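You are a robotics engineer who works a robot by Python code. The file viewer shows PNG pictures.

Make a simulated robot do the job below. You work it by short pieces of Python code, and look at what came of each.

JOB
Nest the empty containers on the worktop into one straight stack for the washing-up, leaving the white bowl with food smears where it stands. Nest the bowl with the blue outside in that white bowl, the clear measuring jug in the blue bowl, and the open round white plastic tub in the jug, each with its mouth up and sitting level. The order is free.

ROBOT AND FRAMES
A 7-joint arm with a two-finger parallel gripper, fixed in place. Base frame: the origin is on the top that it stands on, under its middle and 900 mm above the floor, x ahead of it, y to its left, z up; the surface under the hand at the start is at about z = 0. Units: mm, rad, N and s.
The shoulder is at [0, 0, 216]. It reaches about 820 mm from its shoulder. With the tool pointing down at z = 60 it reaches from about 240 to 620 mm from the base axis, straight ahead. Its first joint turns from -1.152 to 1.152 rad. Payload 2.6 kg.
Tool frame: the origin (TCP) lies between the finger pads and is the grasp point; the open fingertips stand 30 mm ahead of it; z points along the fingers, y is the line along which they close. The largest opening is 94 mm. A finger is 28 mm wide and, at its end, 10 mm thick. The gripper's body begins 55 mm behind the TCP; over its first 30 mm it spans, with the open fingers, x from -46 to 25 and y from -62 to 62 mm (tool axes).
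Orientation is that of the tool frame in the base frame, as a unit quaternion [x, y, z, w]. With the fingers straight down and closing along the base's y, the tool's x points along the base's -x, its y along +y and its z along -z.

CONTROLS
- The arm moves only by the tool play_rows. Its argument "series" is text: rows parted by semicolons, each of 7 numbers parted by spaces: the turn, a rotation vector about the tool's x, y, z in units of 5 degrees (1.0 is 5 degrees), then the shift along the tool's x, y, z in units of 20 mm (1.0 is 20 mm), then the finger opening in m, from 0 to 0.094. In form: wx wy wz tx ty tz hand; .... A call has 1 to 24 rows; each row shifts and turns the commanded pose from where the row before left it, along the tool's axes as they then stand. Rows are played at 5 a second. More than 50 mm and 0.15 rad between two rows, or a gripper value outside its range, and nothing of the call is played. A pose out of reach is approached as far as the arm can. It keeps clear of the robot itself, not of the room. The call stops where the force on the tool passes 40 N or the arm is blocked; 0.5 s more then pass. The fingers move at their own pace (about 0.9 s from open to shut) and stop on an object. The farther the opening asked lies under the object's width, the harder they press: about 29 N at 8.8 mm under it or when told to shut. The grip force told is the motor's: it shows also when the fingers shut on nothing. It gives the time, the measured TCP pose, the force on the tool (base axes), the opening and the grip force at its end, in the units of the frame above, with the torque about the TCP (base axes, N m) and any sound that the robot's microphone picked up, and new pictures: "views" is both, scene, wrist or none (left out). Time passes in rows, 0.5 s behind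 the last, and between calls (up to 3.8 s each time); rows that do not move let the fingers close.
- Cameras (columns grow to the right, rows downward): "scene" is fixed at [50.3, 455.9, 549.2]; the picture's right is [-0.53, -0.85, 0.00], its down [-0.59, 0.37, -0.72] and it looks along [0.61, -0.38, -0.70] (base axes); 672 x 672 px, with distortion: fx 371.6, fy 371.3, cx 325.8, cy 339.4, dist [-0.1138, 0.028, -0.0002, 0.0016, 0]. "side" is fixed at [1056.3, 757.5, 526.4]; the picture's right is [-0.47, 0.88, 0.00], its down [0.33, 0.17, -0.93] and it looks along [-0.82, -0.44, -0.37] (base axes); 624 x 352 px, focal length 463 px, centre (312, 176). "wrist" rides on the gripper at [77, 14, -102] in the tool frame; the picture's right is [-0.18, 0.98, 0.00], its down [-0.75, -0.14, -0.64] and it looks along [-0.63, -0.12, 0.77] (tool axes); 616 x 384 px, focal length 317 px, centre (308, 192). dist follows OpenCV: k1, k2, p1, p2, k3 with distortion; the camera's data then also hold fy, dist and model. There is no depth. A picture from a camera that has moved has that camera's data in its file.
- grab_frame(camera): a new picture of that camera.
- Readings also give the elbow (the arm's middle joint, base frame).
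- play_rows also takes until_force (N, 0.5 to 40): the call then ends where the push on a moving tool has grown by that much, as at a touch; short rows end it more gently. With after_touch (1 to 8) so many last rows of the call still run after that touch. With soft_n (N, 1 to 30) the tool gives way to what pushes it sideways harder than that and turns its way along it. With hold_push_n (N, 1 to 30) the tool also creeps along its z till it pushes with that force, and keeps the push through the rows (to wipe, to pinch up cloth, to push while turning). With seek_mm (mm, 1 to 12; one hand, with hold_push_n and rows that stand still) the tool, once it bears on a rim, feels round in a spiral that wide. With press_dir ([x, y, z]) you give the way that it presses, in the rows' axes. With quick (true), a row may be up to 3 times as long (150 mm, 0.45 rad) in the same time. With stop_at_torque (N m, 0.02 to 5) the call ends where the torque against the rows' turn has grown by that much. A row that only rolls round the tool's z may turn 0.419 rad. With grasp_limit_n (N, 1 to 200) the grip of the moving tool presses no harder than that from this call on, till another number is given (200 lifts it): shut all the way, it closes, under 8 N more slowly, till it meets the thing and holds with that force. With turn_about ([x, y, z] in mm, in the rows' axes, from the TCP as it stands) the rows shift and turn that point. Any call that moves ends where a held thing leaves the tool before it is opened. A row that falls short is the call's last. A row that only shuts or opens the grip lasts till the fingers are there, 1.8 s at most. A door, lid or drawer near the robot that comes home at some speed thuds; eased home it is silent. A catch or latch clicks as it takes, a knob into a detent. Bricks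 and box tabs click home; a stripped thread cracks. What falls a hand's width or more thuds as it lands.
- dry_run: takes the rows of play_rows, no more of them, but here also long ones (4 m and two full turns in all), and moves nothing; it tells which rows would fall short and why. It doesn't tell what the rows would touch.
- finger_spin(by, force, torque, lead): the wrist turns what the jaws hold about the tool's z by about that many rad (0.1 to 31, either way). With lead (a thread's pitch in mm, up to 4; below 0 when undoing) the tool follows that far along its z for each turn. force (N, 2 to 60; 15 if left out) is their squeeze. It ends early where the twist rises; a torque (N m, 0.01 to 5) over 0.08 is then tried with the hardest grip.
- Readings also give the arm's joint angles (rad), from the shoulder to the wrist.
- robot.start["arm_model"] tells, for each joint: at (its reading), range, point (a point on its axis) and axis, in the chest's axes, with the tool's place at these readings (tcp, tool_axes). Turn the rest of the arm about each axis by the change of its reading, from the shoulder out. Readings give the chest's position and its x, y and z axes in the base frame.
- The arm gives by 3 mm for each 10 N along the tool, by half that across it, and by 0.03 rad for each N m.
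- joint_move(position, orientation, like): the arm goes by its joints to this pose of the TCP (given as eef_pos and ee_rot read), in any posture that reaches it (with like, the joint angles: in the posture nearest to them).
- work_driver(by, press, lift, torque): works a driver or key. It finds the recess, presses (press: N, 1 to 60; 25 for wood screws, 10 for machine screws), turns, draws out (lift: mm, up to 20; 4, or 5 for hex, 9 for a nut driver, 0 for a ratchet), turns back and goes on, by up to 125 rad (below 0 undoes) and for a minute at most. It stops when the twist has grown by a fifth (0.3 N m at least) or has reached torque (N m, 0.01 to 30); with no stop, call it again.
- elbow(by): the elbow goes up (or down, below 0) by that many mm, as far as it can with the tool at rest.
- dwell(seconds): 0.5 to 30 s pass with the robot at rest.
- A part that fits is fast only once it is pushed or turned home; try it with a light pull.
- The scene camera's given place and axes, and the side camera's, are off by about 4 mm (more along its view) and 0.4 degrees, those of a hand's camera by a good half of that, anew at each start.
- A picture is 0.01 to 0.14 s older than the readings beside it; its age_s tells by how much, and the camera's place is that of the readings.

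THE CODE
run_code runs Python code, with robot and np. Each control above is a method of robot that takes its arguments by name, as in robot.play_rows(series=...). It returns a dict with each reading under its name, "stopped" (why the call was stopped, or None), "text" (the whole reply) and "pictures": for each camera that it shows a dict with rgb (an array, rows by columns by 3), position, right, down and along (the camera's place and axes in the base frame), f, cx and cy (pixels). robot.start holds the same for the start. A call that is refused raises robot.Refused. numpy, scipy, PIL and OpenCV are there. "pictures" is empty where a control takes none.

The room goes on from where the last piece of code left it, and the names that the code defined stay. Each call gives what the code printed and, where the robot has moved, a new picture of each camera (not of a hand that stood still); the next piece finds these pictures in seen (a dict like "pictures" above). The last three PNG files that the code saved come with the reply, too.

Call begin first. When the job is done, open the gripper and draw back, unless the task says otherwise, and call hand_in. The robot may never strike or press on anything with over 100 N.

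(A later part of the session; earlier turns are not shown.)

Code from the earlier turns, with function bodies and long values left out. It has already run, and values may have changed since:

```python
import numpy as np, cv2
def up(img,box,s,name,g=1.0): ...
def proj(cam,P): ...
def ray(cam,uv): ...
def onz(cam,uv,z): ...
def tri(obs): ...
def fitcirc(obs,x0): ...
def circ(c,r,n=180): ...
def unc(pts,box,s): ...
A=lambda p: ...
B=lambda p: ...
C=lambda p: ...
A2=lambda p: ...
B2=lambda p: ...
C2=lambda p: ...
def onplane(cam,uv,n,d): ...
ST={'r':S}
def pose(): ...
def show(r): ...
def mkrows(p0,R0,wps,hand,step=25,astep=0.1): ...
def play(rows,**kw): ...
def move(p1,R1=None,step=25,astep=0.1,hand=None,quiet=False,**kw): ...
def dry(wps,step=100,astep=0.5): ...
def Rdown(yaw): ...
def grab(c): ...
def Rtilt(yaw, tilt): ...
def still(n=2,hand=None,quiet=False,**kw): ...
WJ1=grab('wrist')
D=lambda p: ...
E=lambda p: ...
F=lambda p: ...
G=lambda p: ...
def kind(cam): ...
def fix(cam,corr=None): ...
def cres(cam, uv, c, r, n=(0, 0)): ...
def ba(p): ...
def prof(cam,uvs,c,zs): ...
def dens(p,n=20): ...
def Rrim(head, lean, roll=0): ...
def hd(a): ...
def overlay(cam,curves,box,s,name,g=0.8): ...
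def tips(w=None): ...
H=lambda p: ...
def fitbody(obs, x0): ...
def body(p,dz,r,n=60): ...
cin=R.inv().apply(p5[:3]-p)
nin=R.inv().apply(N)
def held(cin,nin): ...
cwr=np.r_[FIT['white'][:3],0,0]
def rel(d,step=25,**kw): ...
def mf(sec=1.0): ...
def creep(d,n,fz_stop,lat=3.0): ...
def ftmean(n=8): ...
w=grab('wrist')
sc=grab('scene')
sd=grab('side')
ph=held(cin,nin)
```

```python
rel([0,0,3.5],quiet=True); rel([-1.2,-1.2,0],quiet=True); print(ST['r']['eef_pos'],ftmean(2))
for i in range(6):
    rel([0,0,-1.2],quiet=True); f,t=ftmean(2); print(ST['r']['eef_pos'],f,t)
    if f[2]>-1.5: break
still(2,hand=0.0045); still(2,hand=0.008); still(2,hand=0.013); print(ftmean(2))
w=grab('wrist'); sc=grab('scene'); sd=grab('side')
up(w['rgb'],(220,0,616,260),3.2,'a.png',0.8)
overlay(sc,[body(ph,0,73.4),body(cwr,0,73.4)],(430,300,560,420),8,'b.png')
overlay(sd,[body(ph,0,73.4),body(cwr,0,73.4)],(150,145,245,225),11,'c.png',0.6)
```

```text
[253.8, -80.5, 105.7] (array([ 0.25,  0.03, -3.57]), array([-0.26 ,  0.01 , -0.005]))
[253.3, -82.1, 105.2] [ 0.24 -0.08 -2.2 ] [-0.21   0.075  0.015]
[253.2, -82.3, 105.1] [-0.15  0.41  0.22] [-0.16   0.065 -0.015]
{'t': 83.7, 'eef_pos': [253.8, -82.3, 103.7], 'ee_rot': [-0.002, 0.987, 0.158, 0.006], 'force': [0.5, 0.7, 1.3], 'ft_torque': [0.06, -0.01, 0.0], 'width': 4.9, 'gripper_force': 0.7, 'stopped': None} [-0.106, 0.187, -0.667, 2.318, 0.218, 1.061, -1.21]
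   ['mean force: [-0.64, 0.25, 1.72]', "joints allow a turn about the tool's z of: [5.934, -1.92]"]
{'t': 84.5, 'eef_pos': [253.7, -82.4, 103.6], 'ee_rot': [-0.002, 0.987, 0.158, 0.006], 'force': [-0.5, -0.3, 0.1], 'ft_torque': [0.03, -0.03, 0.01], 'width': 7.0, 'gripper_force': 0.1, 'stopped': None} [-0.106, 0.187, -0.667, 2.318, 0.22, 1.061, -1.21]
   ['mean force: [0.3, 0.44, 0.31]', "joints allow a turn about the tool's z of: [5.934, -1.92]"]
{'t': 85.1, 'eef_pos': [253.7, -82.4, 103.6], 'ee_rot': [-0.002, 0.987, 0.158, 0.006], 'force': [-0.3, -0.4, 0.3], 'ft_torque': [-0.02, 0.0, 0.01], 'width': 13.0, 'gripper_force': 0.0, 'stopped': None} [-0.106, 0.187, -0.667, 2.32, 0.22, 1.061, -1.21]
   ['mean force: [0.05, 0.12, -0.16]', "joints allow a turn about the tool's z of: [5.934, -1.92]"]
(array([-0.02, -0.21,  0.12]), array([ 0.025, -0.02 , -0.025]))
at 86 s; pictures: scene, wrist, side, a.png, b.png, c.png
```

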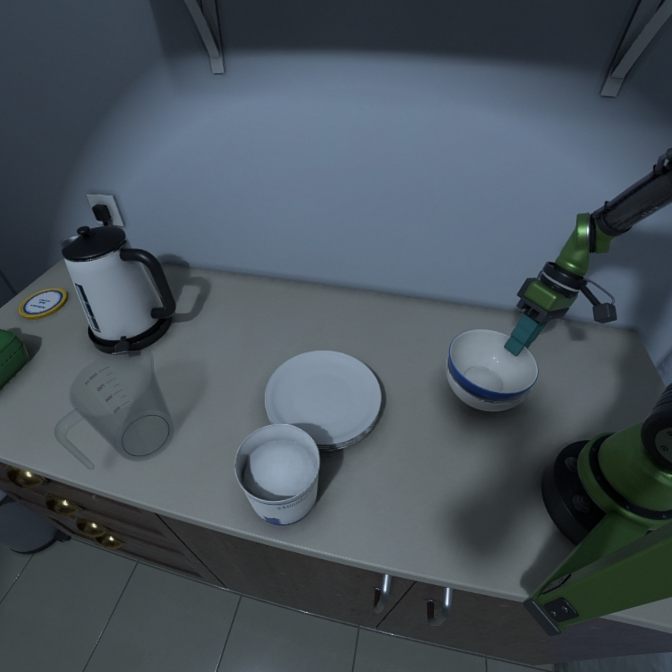

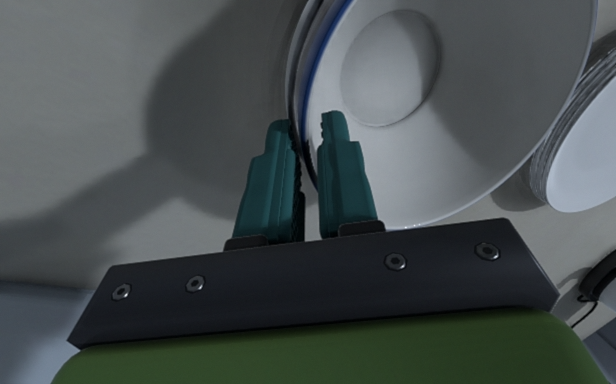

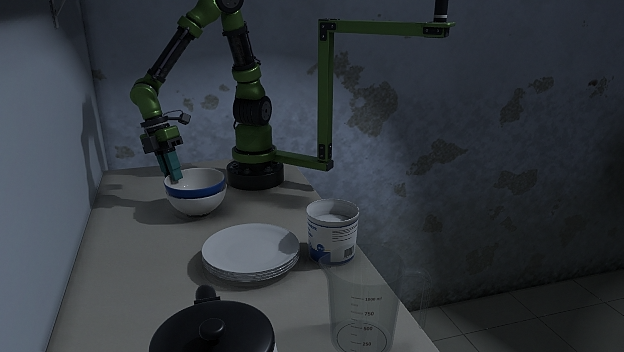

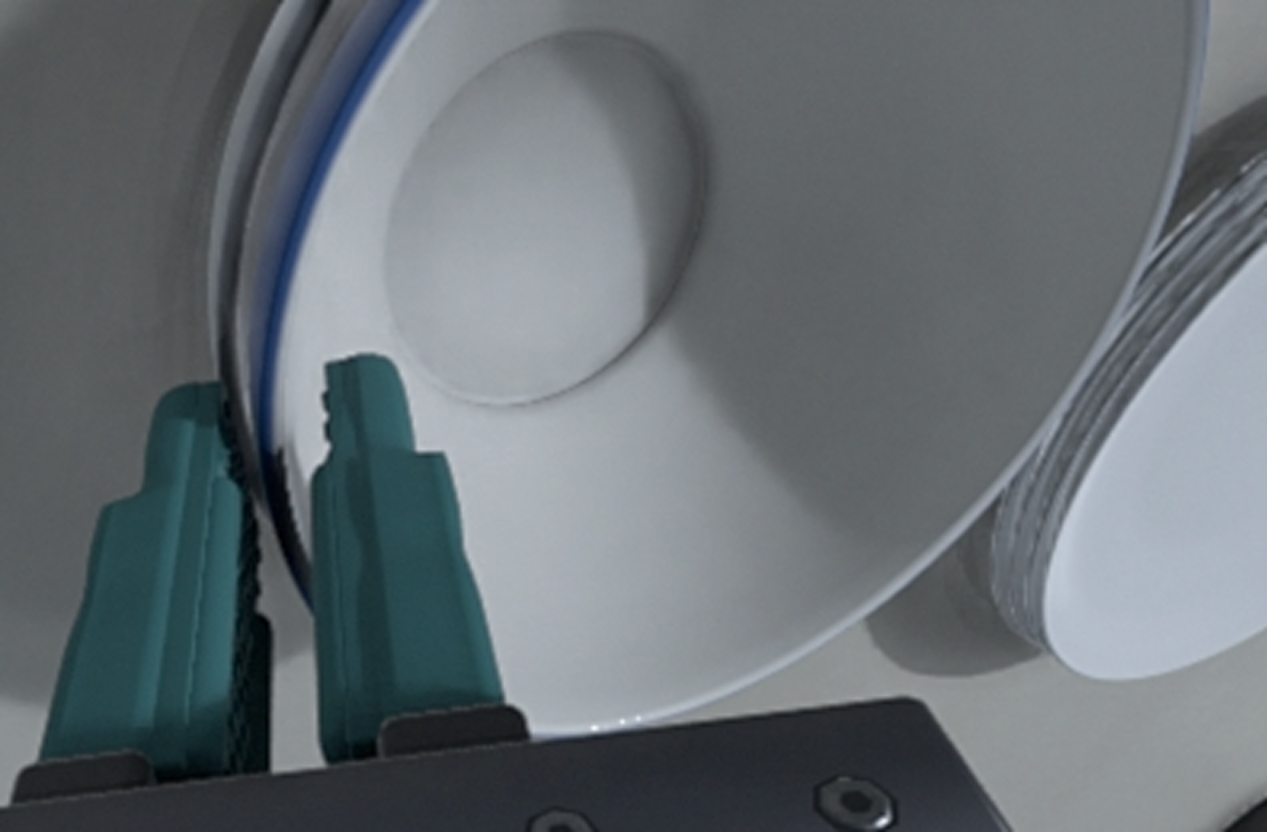

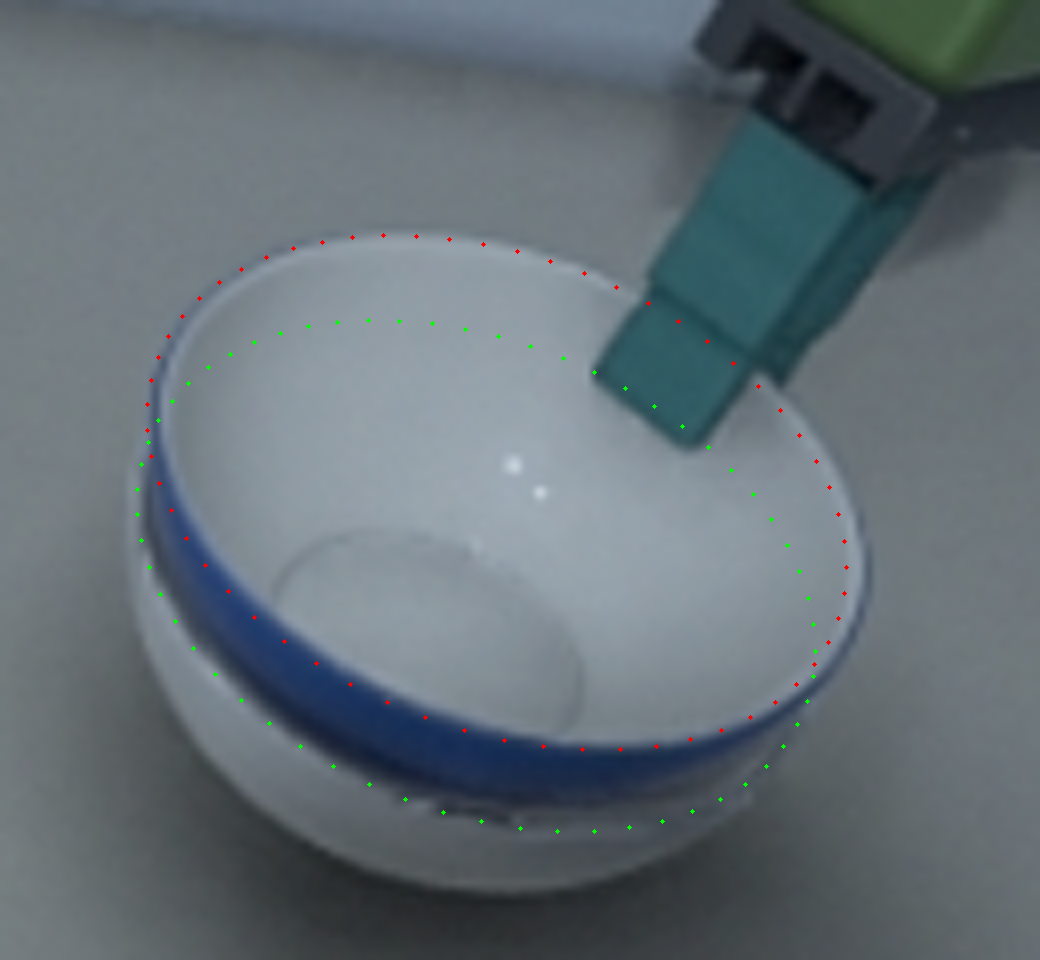

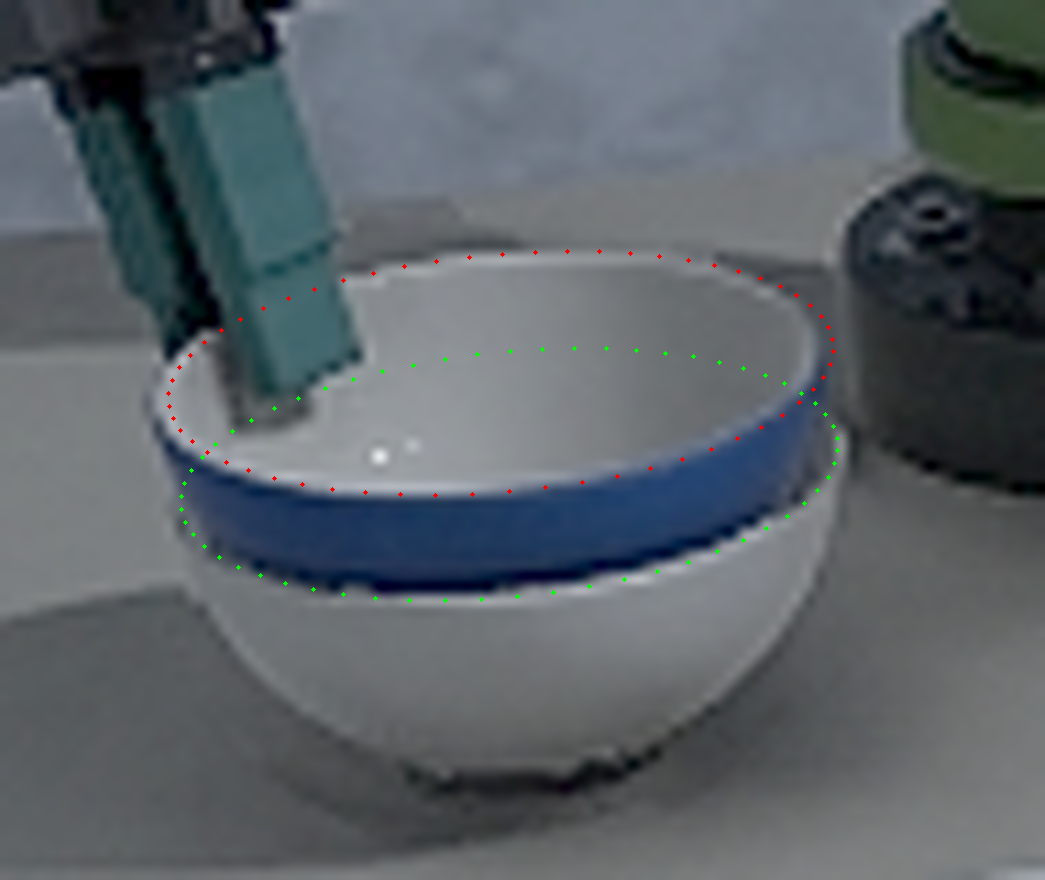

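```python
p,R=pose()
move(p-45*R.as_matrix()[:,2],R,step=6,hand=0.016)
move([235,-20,230],Rdown(0),hand=0.04); still(2,hand=0.094,quiet=True); still(3)
WN=grab('wrist'); SN=grab('scene'); DN=grab('side')
up(WN['rgb'],(150,0,480,260),4,'a.png',0.8)
up(SN['rgb'],(430,315,550,425),9,'b.png',0.8)
up(DN['rgb'],(155,155,240,225),14,'c.png',0.6)
```

```text
{'t': 88.1, 'eef_pos': [251.8, -95.0, 146.7], 'ee_rot': [-0.002, 0.987, 0.158, 0.007], 'force': [0.5, 0.4, 0.8], 'ft_torque': [0.01, -0.03, -0.01], 'width': 16.2, 'gripper_force': 0.0, 'stopped': None} [-0.106, 0.077, -0.689, 2.246, 0.038, 1.218, -1.148]
   ["joints allow a turn about the tool's z of: [5.934, -1.745]"]
{'t': 89.5, 'eef_pos': [236.5, -19.7, 229.9], 'ee_rot': [0.004, 1.0, -0.001, 0.0], 'force': [-0.6, 0.5, 0.0], 'ft_torque': [0.01, 0.0, -0.03], 'width': 40.4, 'gripper_force': 0.1, 'stopped': None} [-0.269, -0.304, -0.29, 2.248, -0.494, 1.405, -0.365]
   ["joints allow a turn about the tool's z of: [3.665, -2.967]"]
{'t': 91.8, 'eef_pos': [236.6, -19.7, 229.7], 'ee_rot': [0.004, 1.0, 0.0, 0.0], 'force': [0.3, 0.2, -0.3], 'ft_torque': [-0.02, -0.01, 0.0], 'width': 93.6, 'gripper_force': 0.1, 'stopped': None} [-0.269, -0.302, -0.29, 2.248, -0.492, 1.405, -0.367]
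   ['mean force: [0.07, -0.01, -0.06]', "joints allow a turn about the tool's z of: [3.665, -2.967]"]
at 92 s; pictures: scene, wrist, side, a.png, b.png, c.png
```

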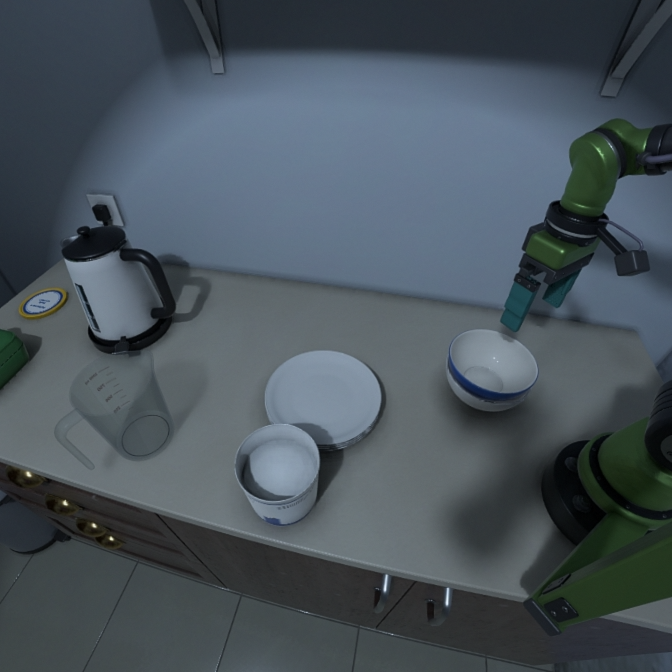

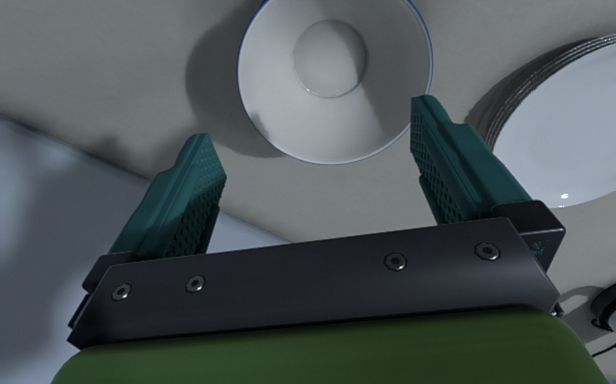

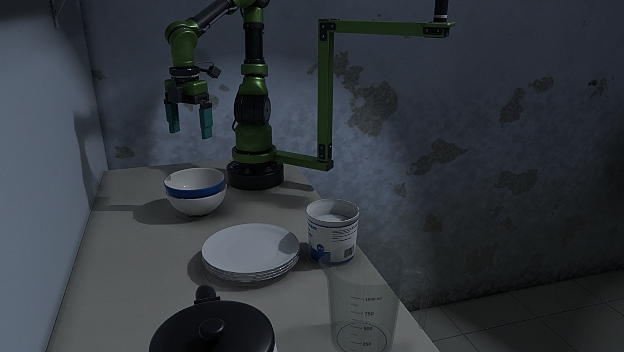

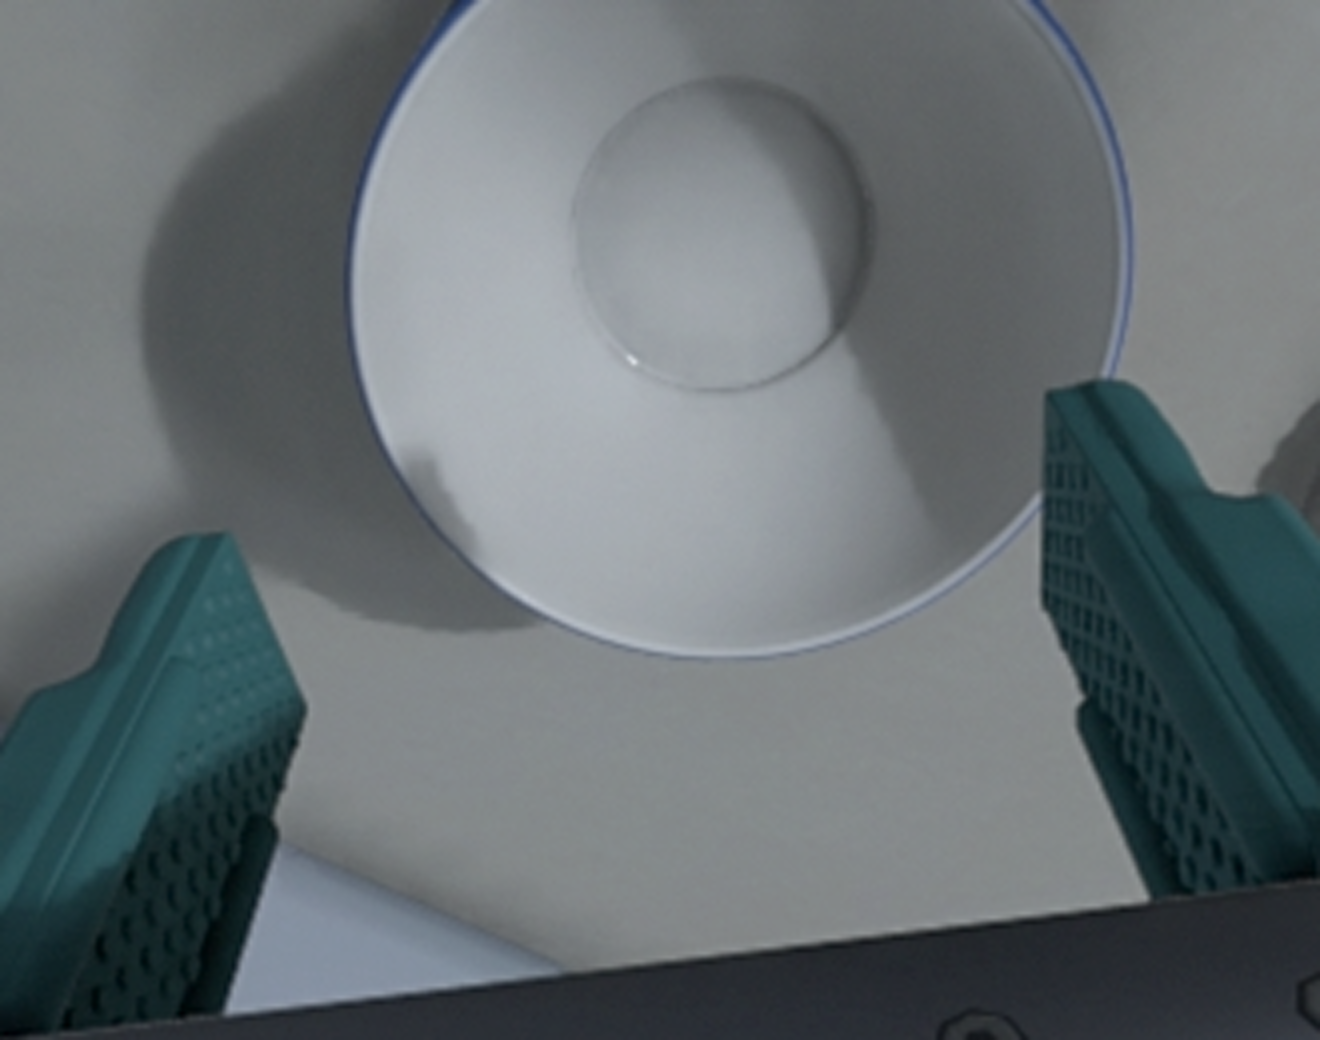

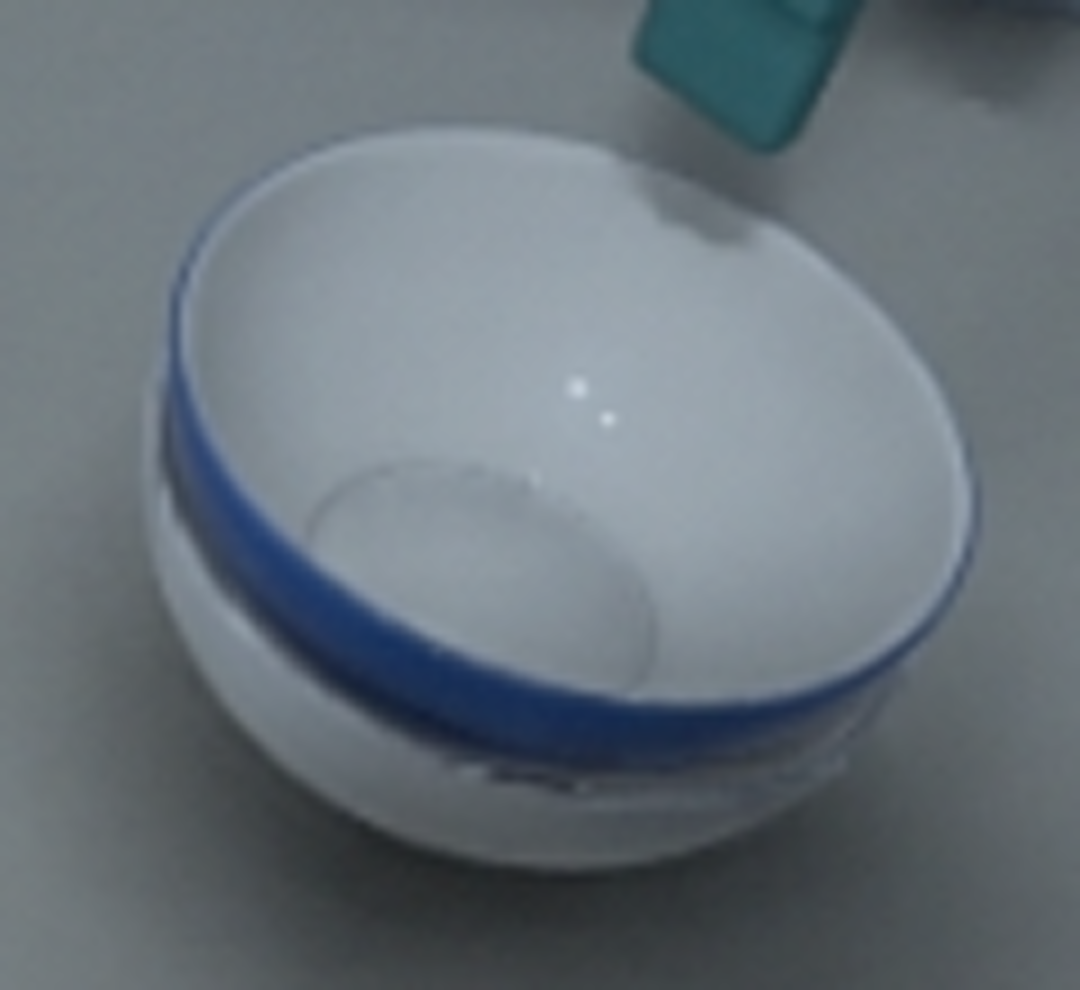

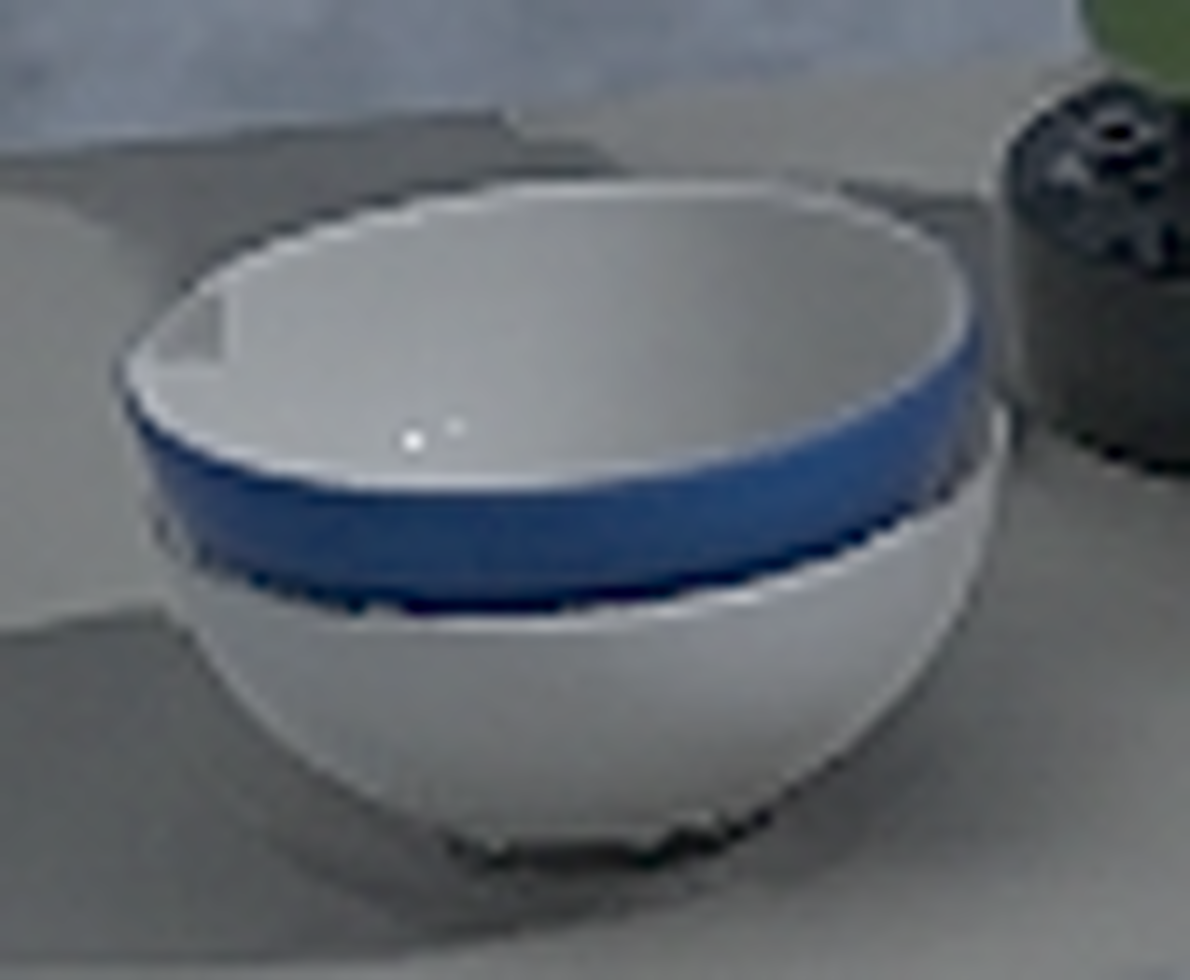

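```python
F2=lambda p:unc(p,(430,315),9); G2=lambda p:unc(p,(155,155),14)
pblue=fitbody([(WN,D([(470,8),(395,110),(355,280),(390,445),(480,570),(600,637),(720,655),(860,628),(1000,545),(1112,360),(1127,250),(1100,120),(1030,8)]),0,73.4),
 (WN,D([(573,230),(632,360),(720,390),(830,338),(873,220),(830,120),(735,77),(630,115)]),-57,34.1),
 (SN,F2([(182,320),(225,215),(330,155),(470,133),(620,160),(790,240),(920,380),(968,510),(925,620),(830,683),(690,705),(560,690),(440,650),(300,555),(215,440)]),0,73.4),
 (DN,G2([(128,375),(220,275),(420,210),(660,188),(860,205),(970,290),(920,375),(760,450),(500,490),(300,477),(180,435)]),0,73.4)],[251,-6,93,0,0])
cj=np.array([489,545.9,0])
def jug_grasp(c,head,roll,zt,lean=3.4,ahead=11):
    R=Rrim(head,lean,roll)
    fwd=R.as_matrix()[:,2].copy(); fwd-=(fwd@hd(head))*hd(head); fwd[2]=0; fwd/=np.linalg.norm(fwd)
    return np.array([c[0],c[1],zt])-57.2*hd(head)-ahead*fwd, R
for roll in (40,-40):
    print(roll,Rrim(-12,3.4,roll).as_matrix().round(2))
```

```text
centre [252.2  -5.8  92.5] tilt deg xy [ 0.7 -0.9] rms 0.46
40 [[ 0.12  0.98  0.18]
 [ 0.76 -0.21  0.62]
 [ 0.64  0.06 -0.76]]
-40 [[ 0.2   0.98 -0.09]
 [ 0.74 -0.21 -0.64]
 [-0.64  0.06 -0.76]]
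at 92 s; pictures: none, as the robot has not moved
```

```python
gj,Rj=jug_grasp(cj,-12,40,150); print(gj)
zj=Rj.as_matrix()[:,2]
prej=gj-55*zj
cs=np.array([251.5,-6,0])
gp,Rjp=jug_grasp(cs,-12,40,150+42); print(gp,prej)
wps=[([300,150,260],Rdown(-40)),([370,420,270],Rrim(-12,3.4,25)),(prej,Rj),(gj,Rj),(gj+[0,0,25],Rj),(gj+[-30,-60,110],Rj),(gp+[60,100,110],Rj),(gp+[0,0,90],Rj),(gp,Rj)]
dry(wps,step=120,astep=0.7)
```

```text
[430.76292864 547.03292511 150.        ]
[193.26292864  -4.86707489 192.        ] [420.968441   512.97167502 192.05828402]
16 every row is in reach
at 92 s; pictures: scene, wrist, side
```

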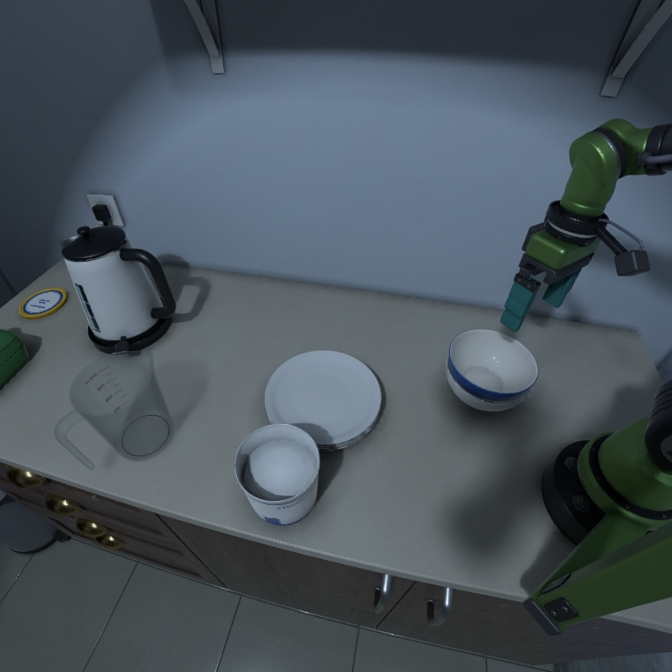

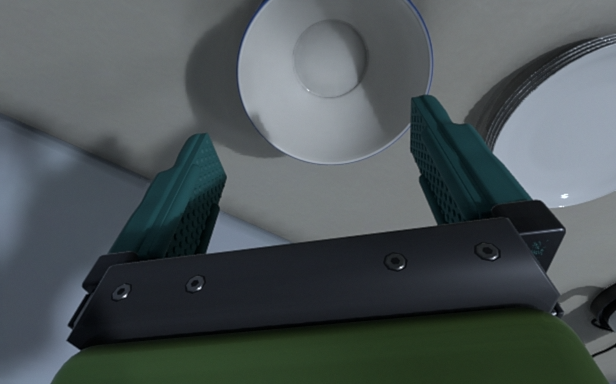

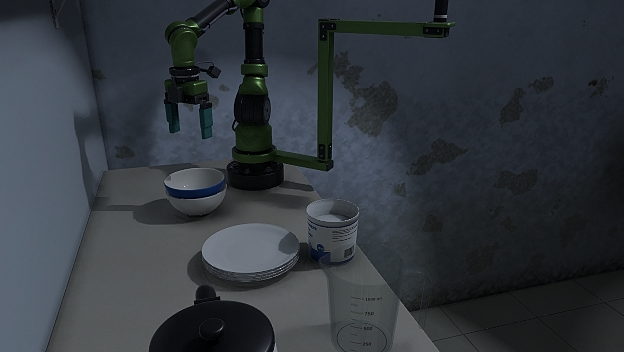

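```python
move([300,150,260],Rdown(-40),hand=0.03,quiet=True); move([370,420,270],Rrim(-12,3.4,25)); move(prej,Rj,step=15); still(3)
w=grab('wrist'); WJ2=w; sc=grab('scene'); sd=grab('side')
pj=np.r_[489,545.9,145,0,0]
overlay(w,[body(pj,0,58.3),body(pj,-146,40.4),tips()],(220,0,616,280),3.2,'a.png')
overlay(sc,[body(pj,0,58.3),body(pj,-146,40.4),tips()],(40,300,220,480),6,'b.png')
overlay(sd,[body(pj,0,58.3),body(pj,-146,40.4),tips()],(300,180,450,352),6,'c.png',0.6)
```

```text
{'t': 96.7, 'eef_pos': [369.6, 421.0, 271.8], 'ee_rot': [0.752, 0.621, 0.188, -0.115], 'force': [-0.1, -0.7, -0.3], 'ft_torque': [-0.01, 0.02, -0.03], 'width': 29.6, 'gripper_force': 0.0, 'stopped': None} [-0.735, 0.494, 0.073, 1.243, -0.145, 1.183, 2.164]
   ["joints allow a turn about the tool's z of: [1.047, -5.585]"]
{'t': 98.9, 'eef_pos': [420.7, 511.8, 191.1], 'ee_rot': [0.725, 0.598, 0.284, -0.191], 'force': [-0.4, 0.0, 0.0], 'ft_torque': [0.02, 0.01, -0.04], 'width': 29.6, 'gripper_force': 0.0, 'stopped': None} [-0.696, 0.812, 0.178, 1.07, 0.106, 0.773, 2.157]
   ["joints allow a turn about the tool's z of: [1.222, -5.76]"]
{'t': 99.6, 'eef_pos': [420.6, 511.4, 191.2], 'ee_rot': [0.725, 0.598, 0.284, -0.191], 'force': [-0.4, -0.2, -1.3], 'ft_torque': [0.01, -0.02, 0.0], 'width': 29.6, 'gripper_force': 0.1, 'stopped': None} [-0.696, 0.808, 0.178, 1.073, 0.106, 0.771, 2.157]
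   ['mean force: [0.23, -0.13, -0.14]', "joints allow a turn about the tool's z of: [1.222, -5.76]"]
at 100 s; pictures: scene, wrist, side, a.png, b.png, c.png
```

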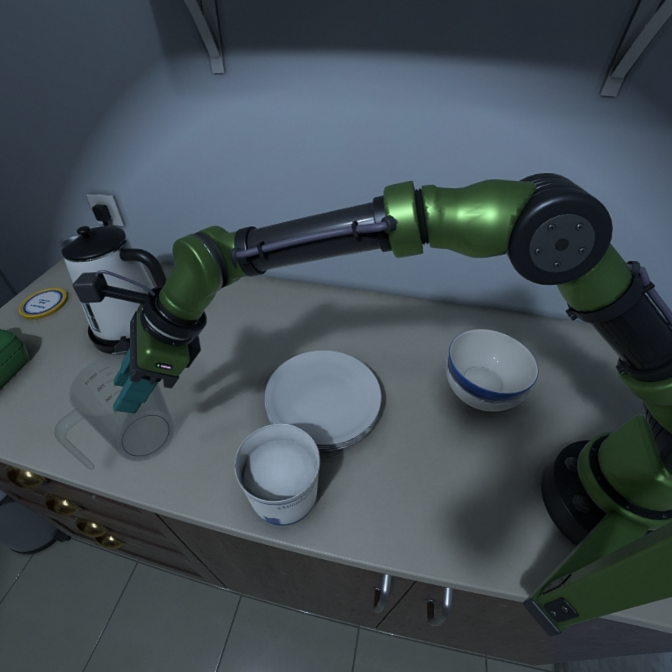

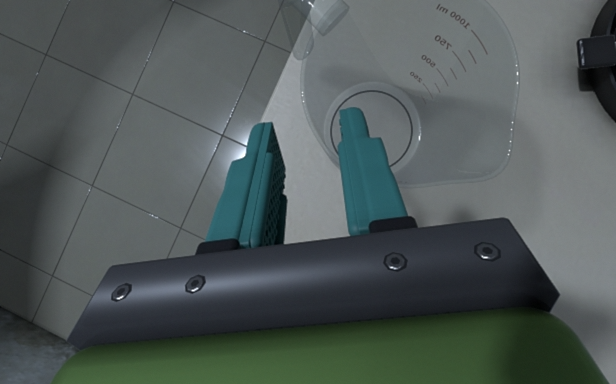

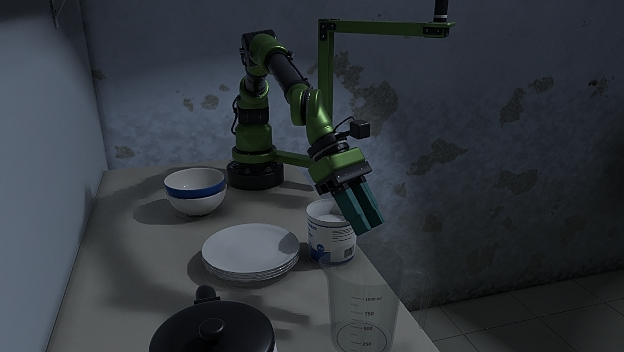

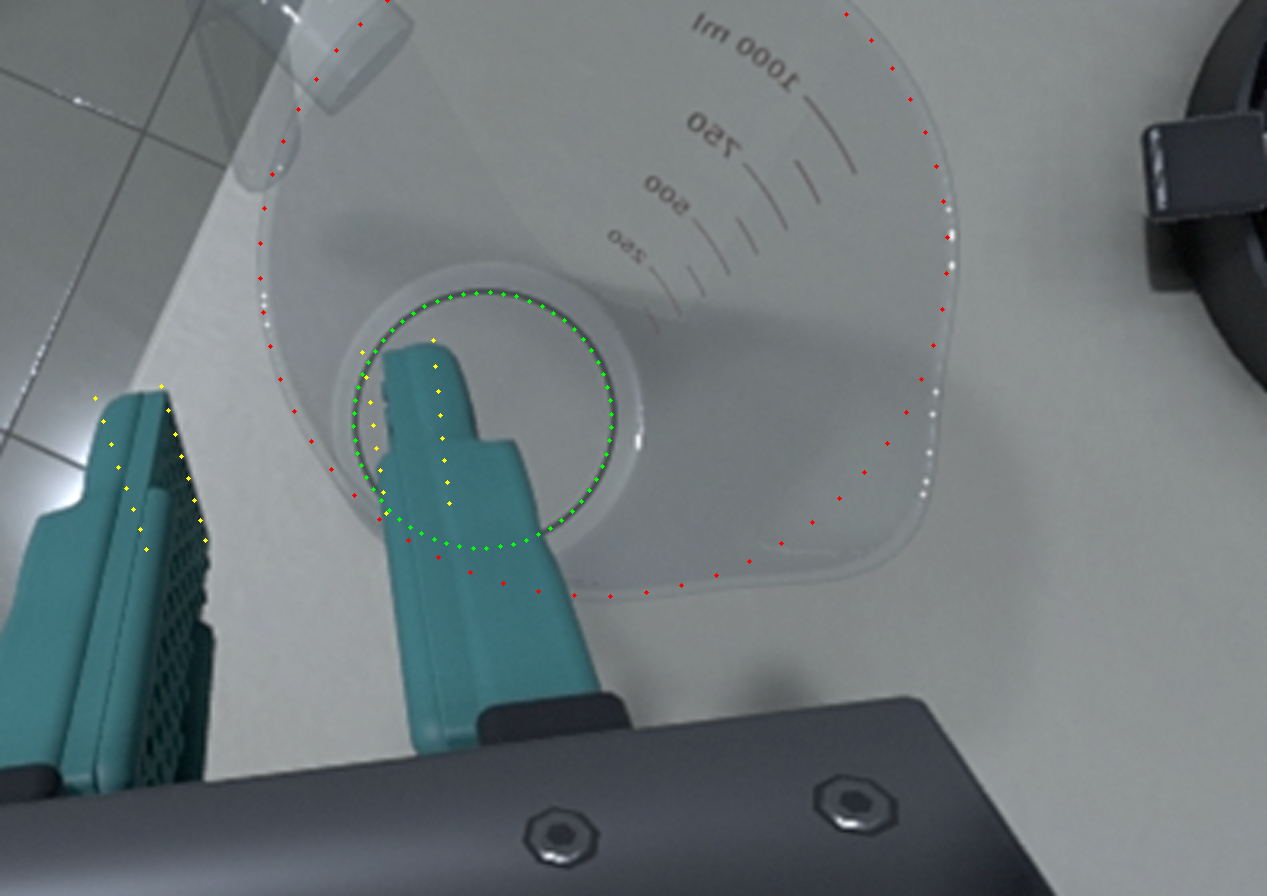

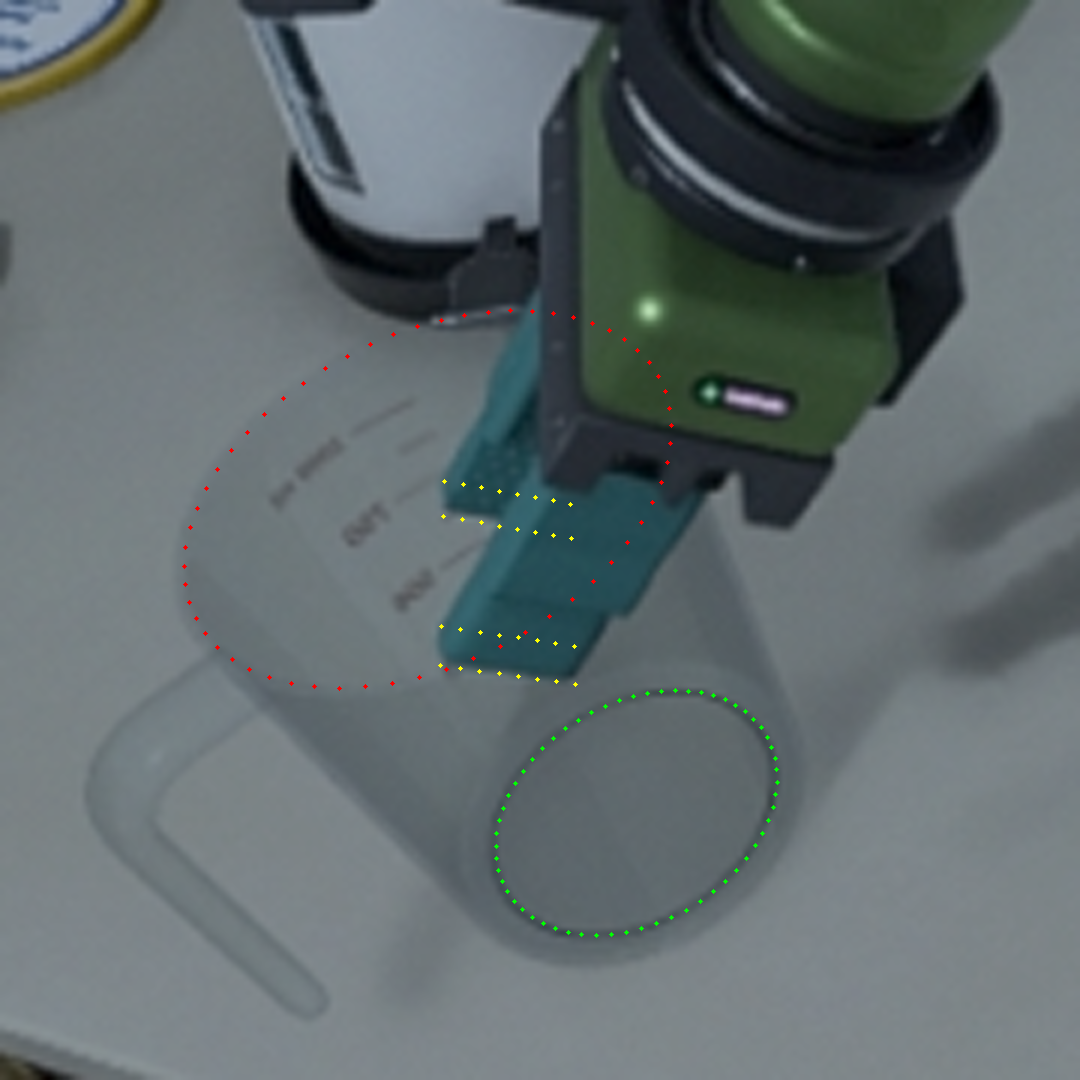

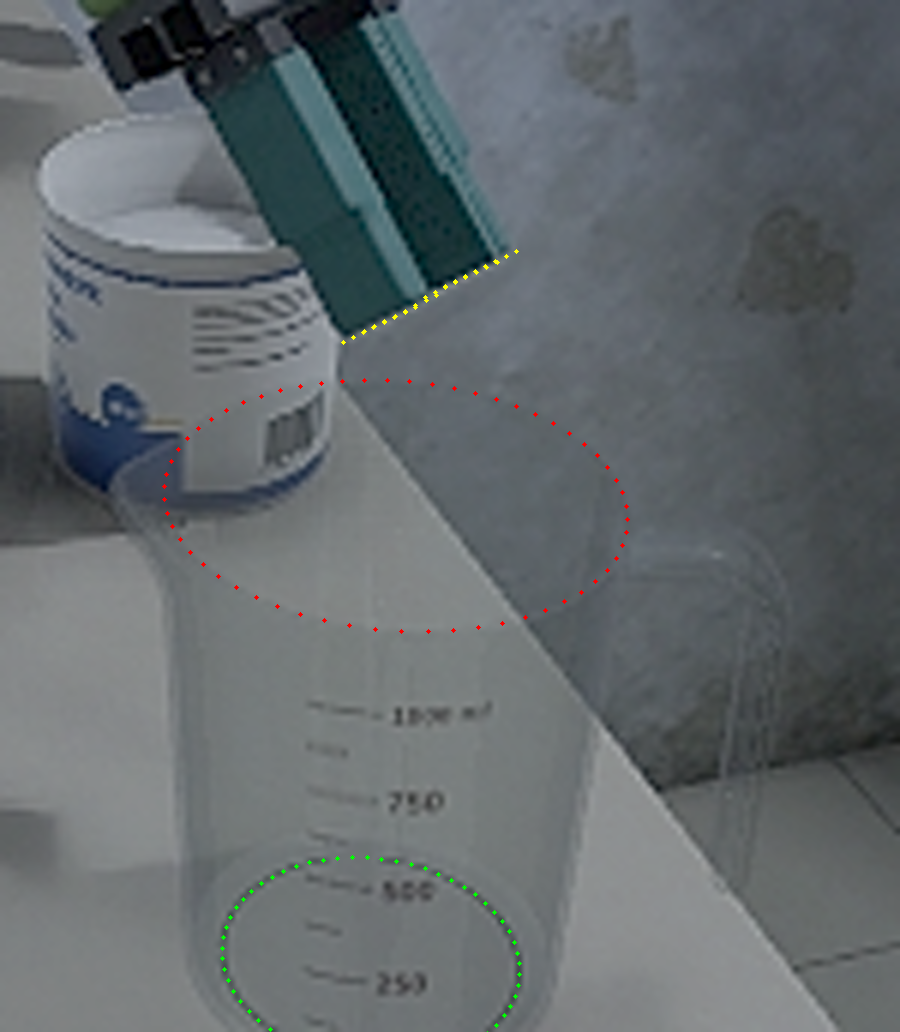

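```python
move(gj,Rj,step=8,until_force=3.5); still(3); print(pose()[0]-gj)
w=grab('wrist'); WJ3=w; sc=grab('scene'); sd=grab('side')
overlay(w,[body(pj,0,58.3),body(pj,-146,40.4),tips()],(220,0,616,280),3.2,'a.png')
overlay(sc,[body(pj,0,58.3),body(pj,-146,40.4),tips()],(40,300,220,480),6,'b.png')
overlay(sd,[body(pj,0,58.3),body(pj,-146,40.4),tips()],(300,180,450,352),6,'c.png',0.6)
I=lambda p:unc(p,(220,0),3.2)
for a,b in [((412,25),(910,685)),((333,113),(958,585))]:
    P=tri([(fix(WJ2),I([a])),(fix(WJ1),E([b]))]); print(P,np.hypot(*(P[:2]-cj[:2])))
```

```text
{'t': 102.3, 'eef_pos': [431.9, 546.9, 152.0], 'ee_rot': [0.723, 0.599, 0.282, -0.196], 'force': [-0.6, 1.0, -0.5], 'ft_torque': [0.0, 0.0, -0.01], 'width': 29.6, 'gripper_force': 0.1, 'stopped': None} [-0.75, 0.993, 0.155, 0.862, 0.091, 0.799, 2.171]
   ["joints allow a turn about the tool's z of: [1.047, -5.585]"]
{'t': 103.0, 'eef_pos': [431.8, 546.8, 152.1], 'ee_rot': [0.723, 0.599, 0.282, -0.196], 'force': [0.3, 0.0, -0.2], 'ft_torque': [0.03, -0.01, 0.01], 'width': 29.6, 'gripper_force': 0.0, 'stopped': None} [-0.75, 0.991, 0.157, 0.864, 0.091, 0.798, 2.171]
   ['mean force: [-0.28, -0.39, 0.12]', "joints allow a turn about the tool's z of: [1.047, -5.585]"]
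[ 1.03707136 -0.23292511  2.1       ]
[477.04627637 602.13803801 132.10247463] 57.49442083960952
[458.37154593 593.29025981 129.26128911] 56.42640271443264
at 103 s; pictures: scene, wrist, side, a.png, b.png, c.png
```

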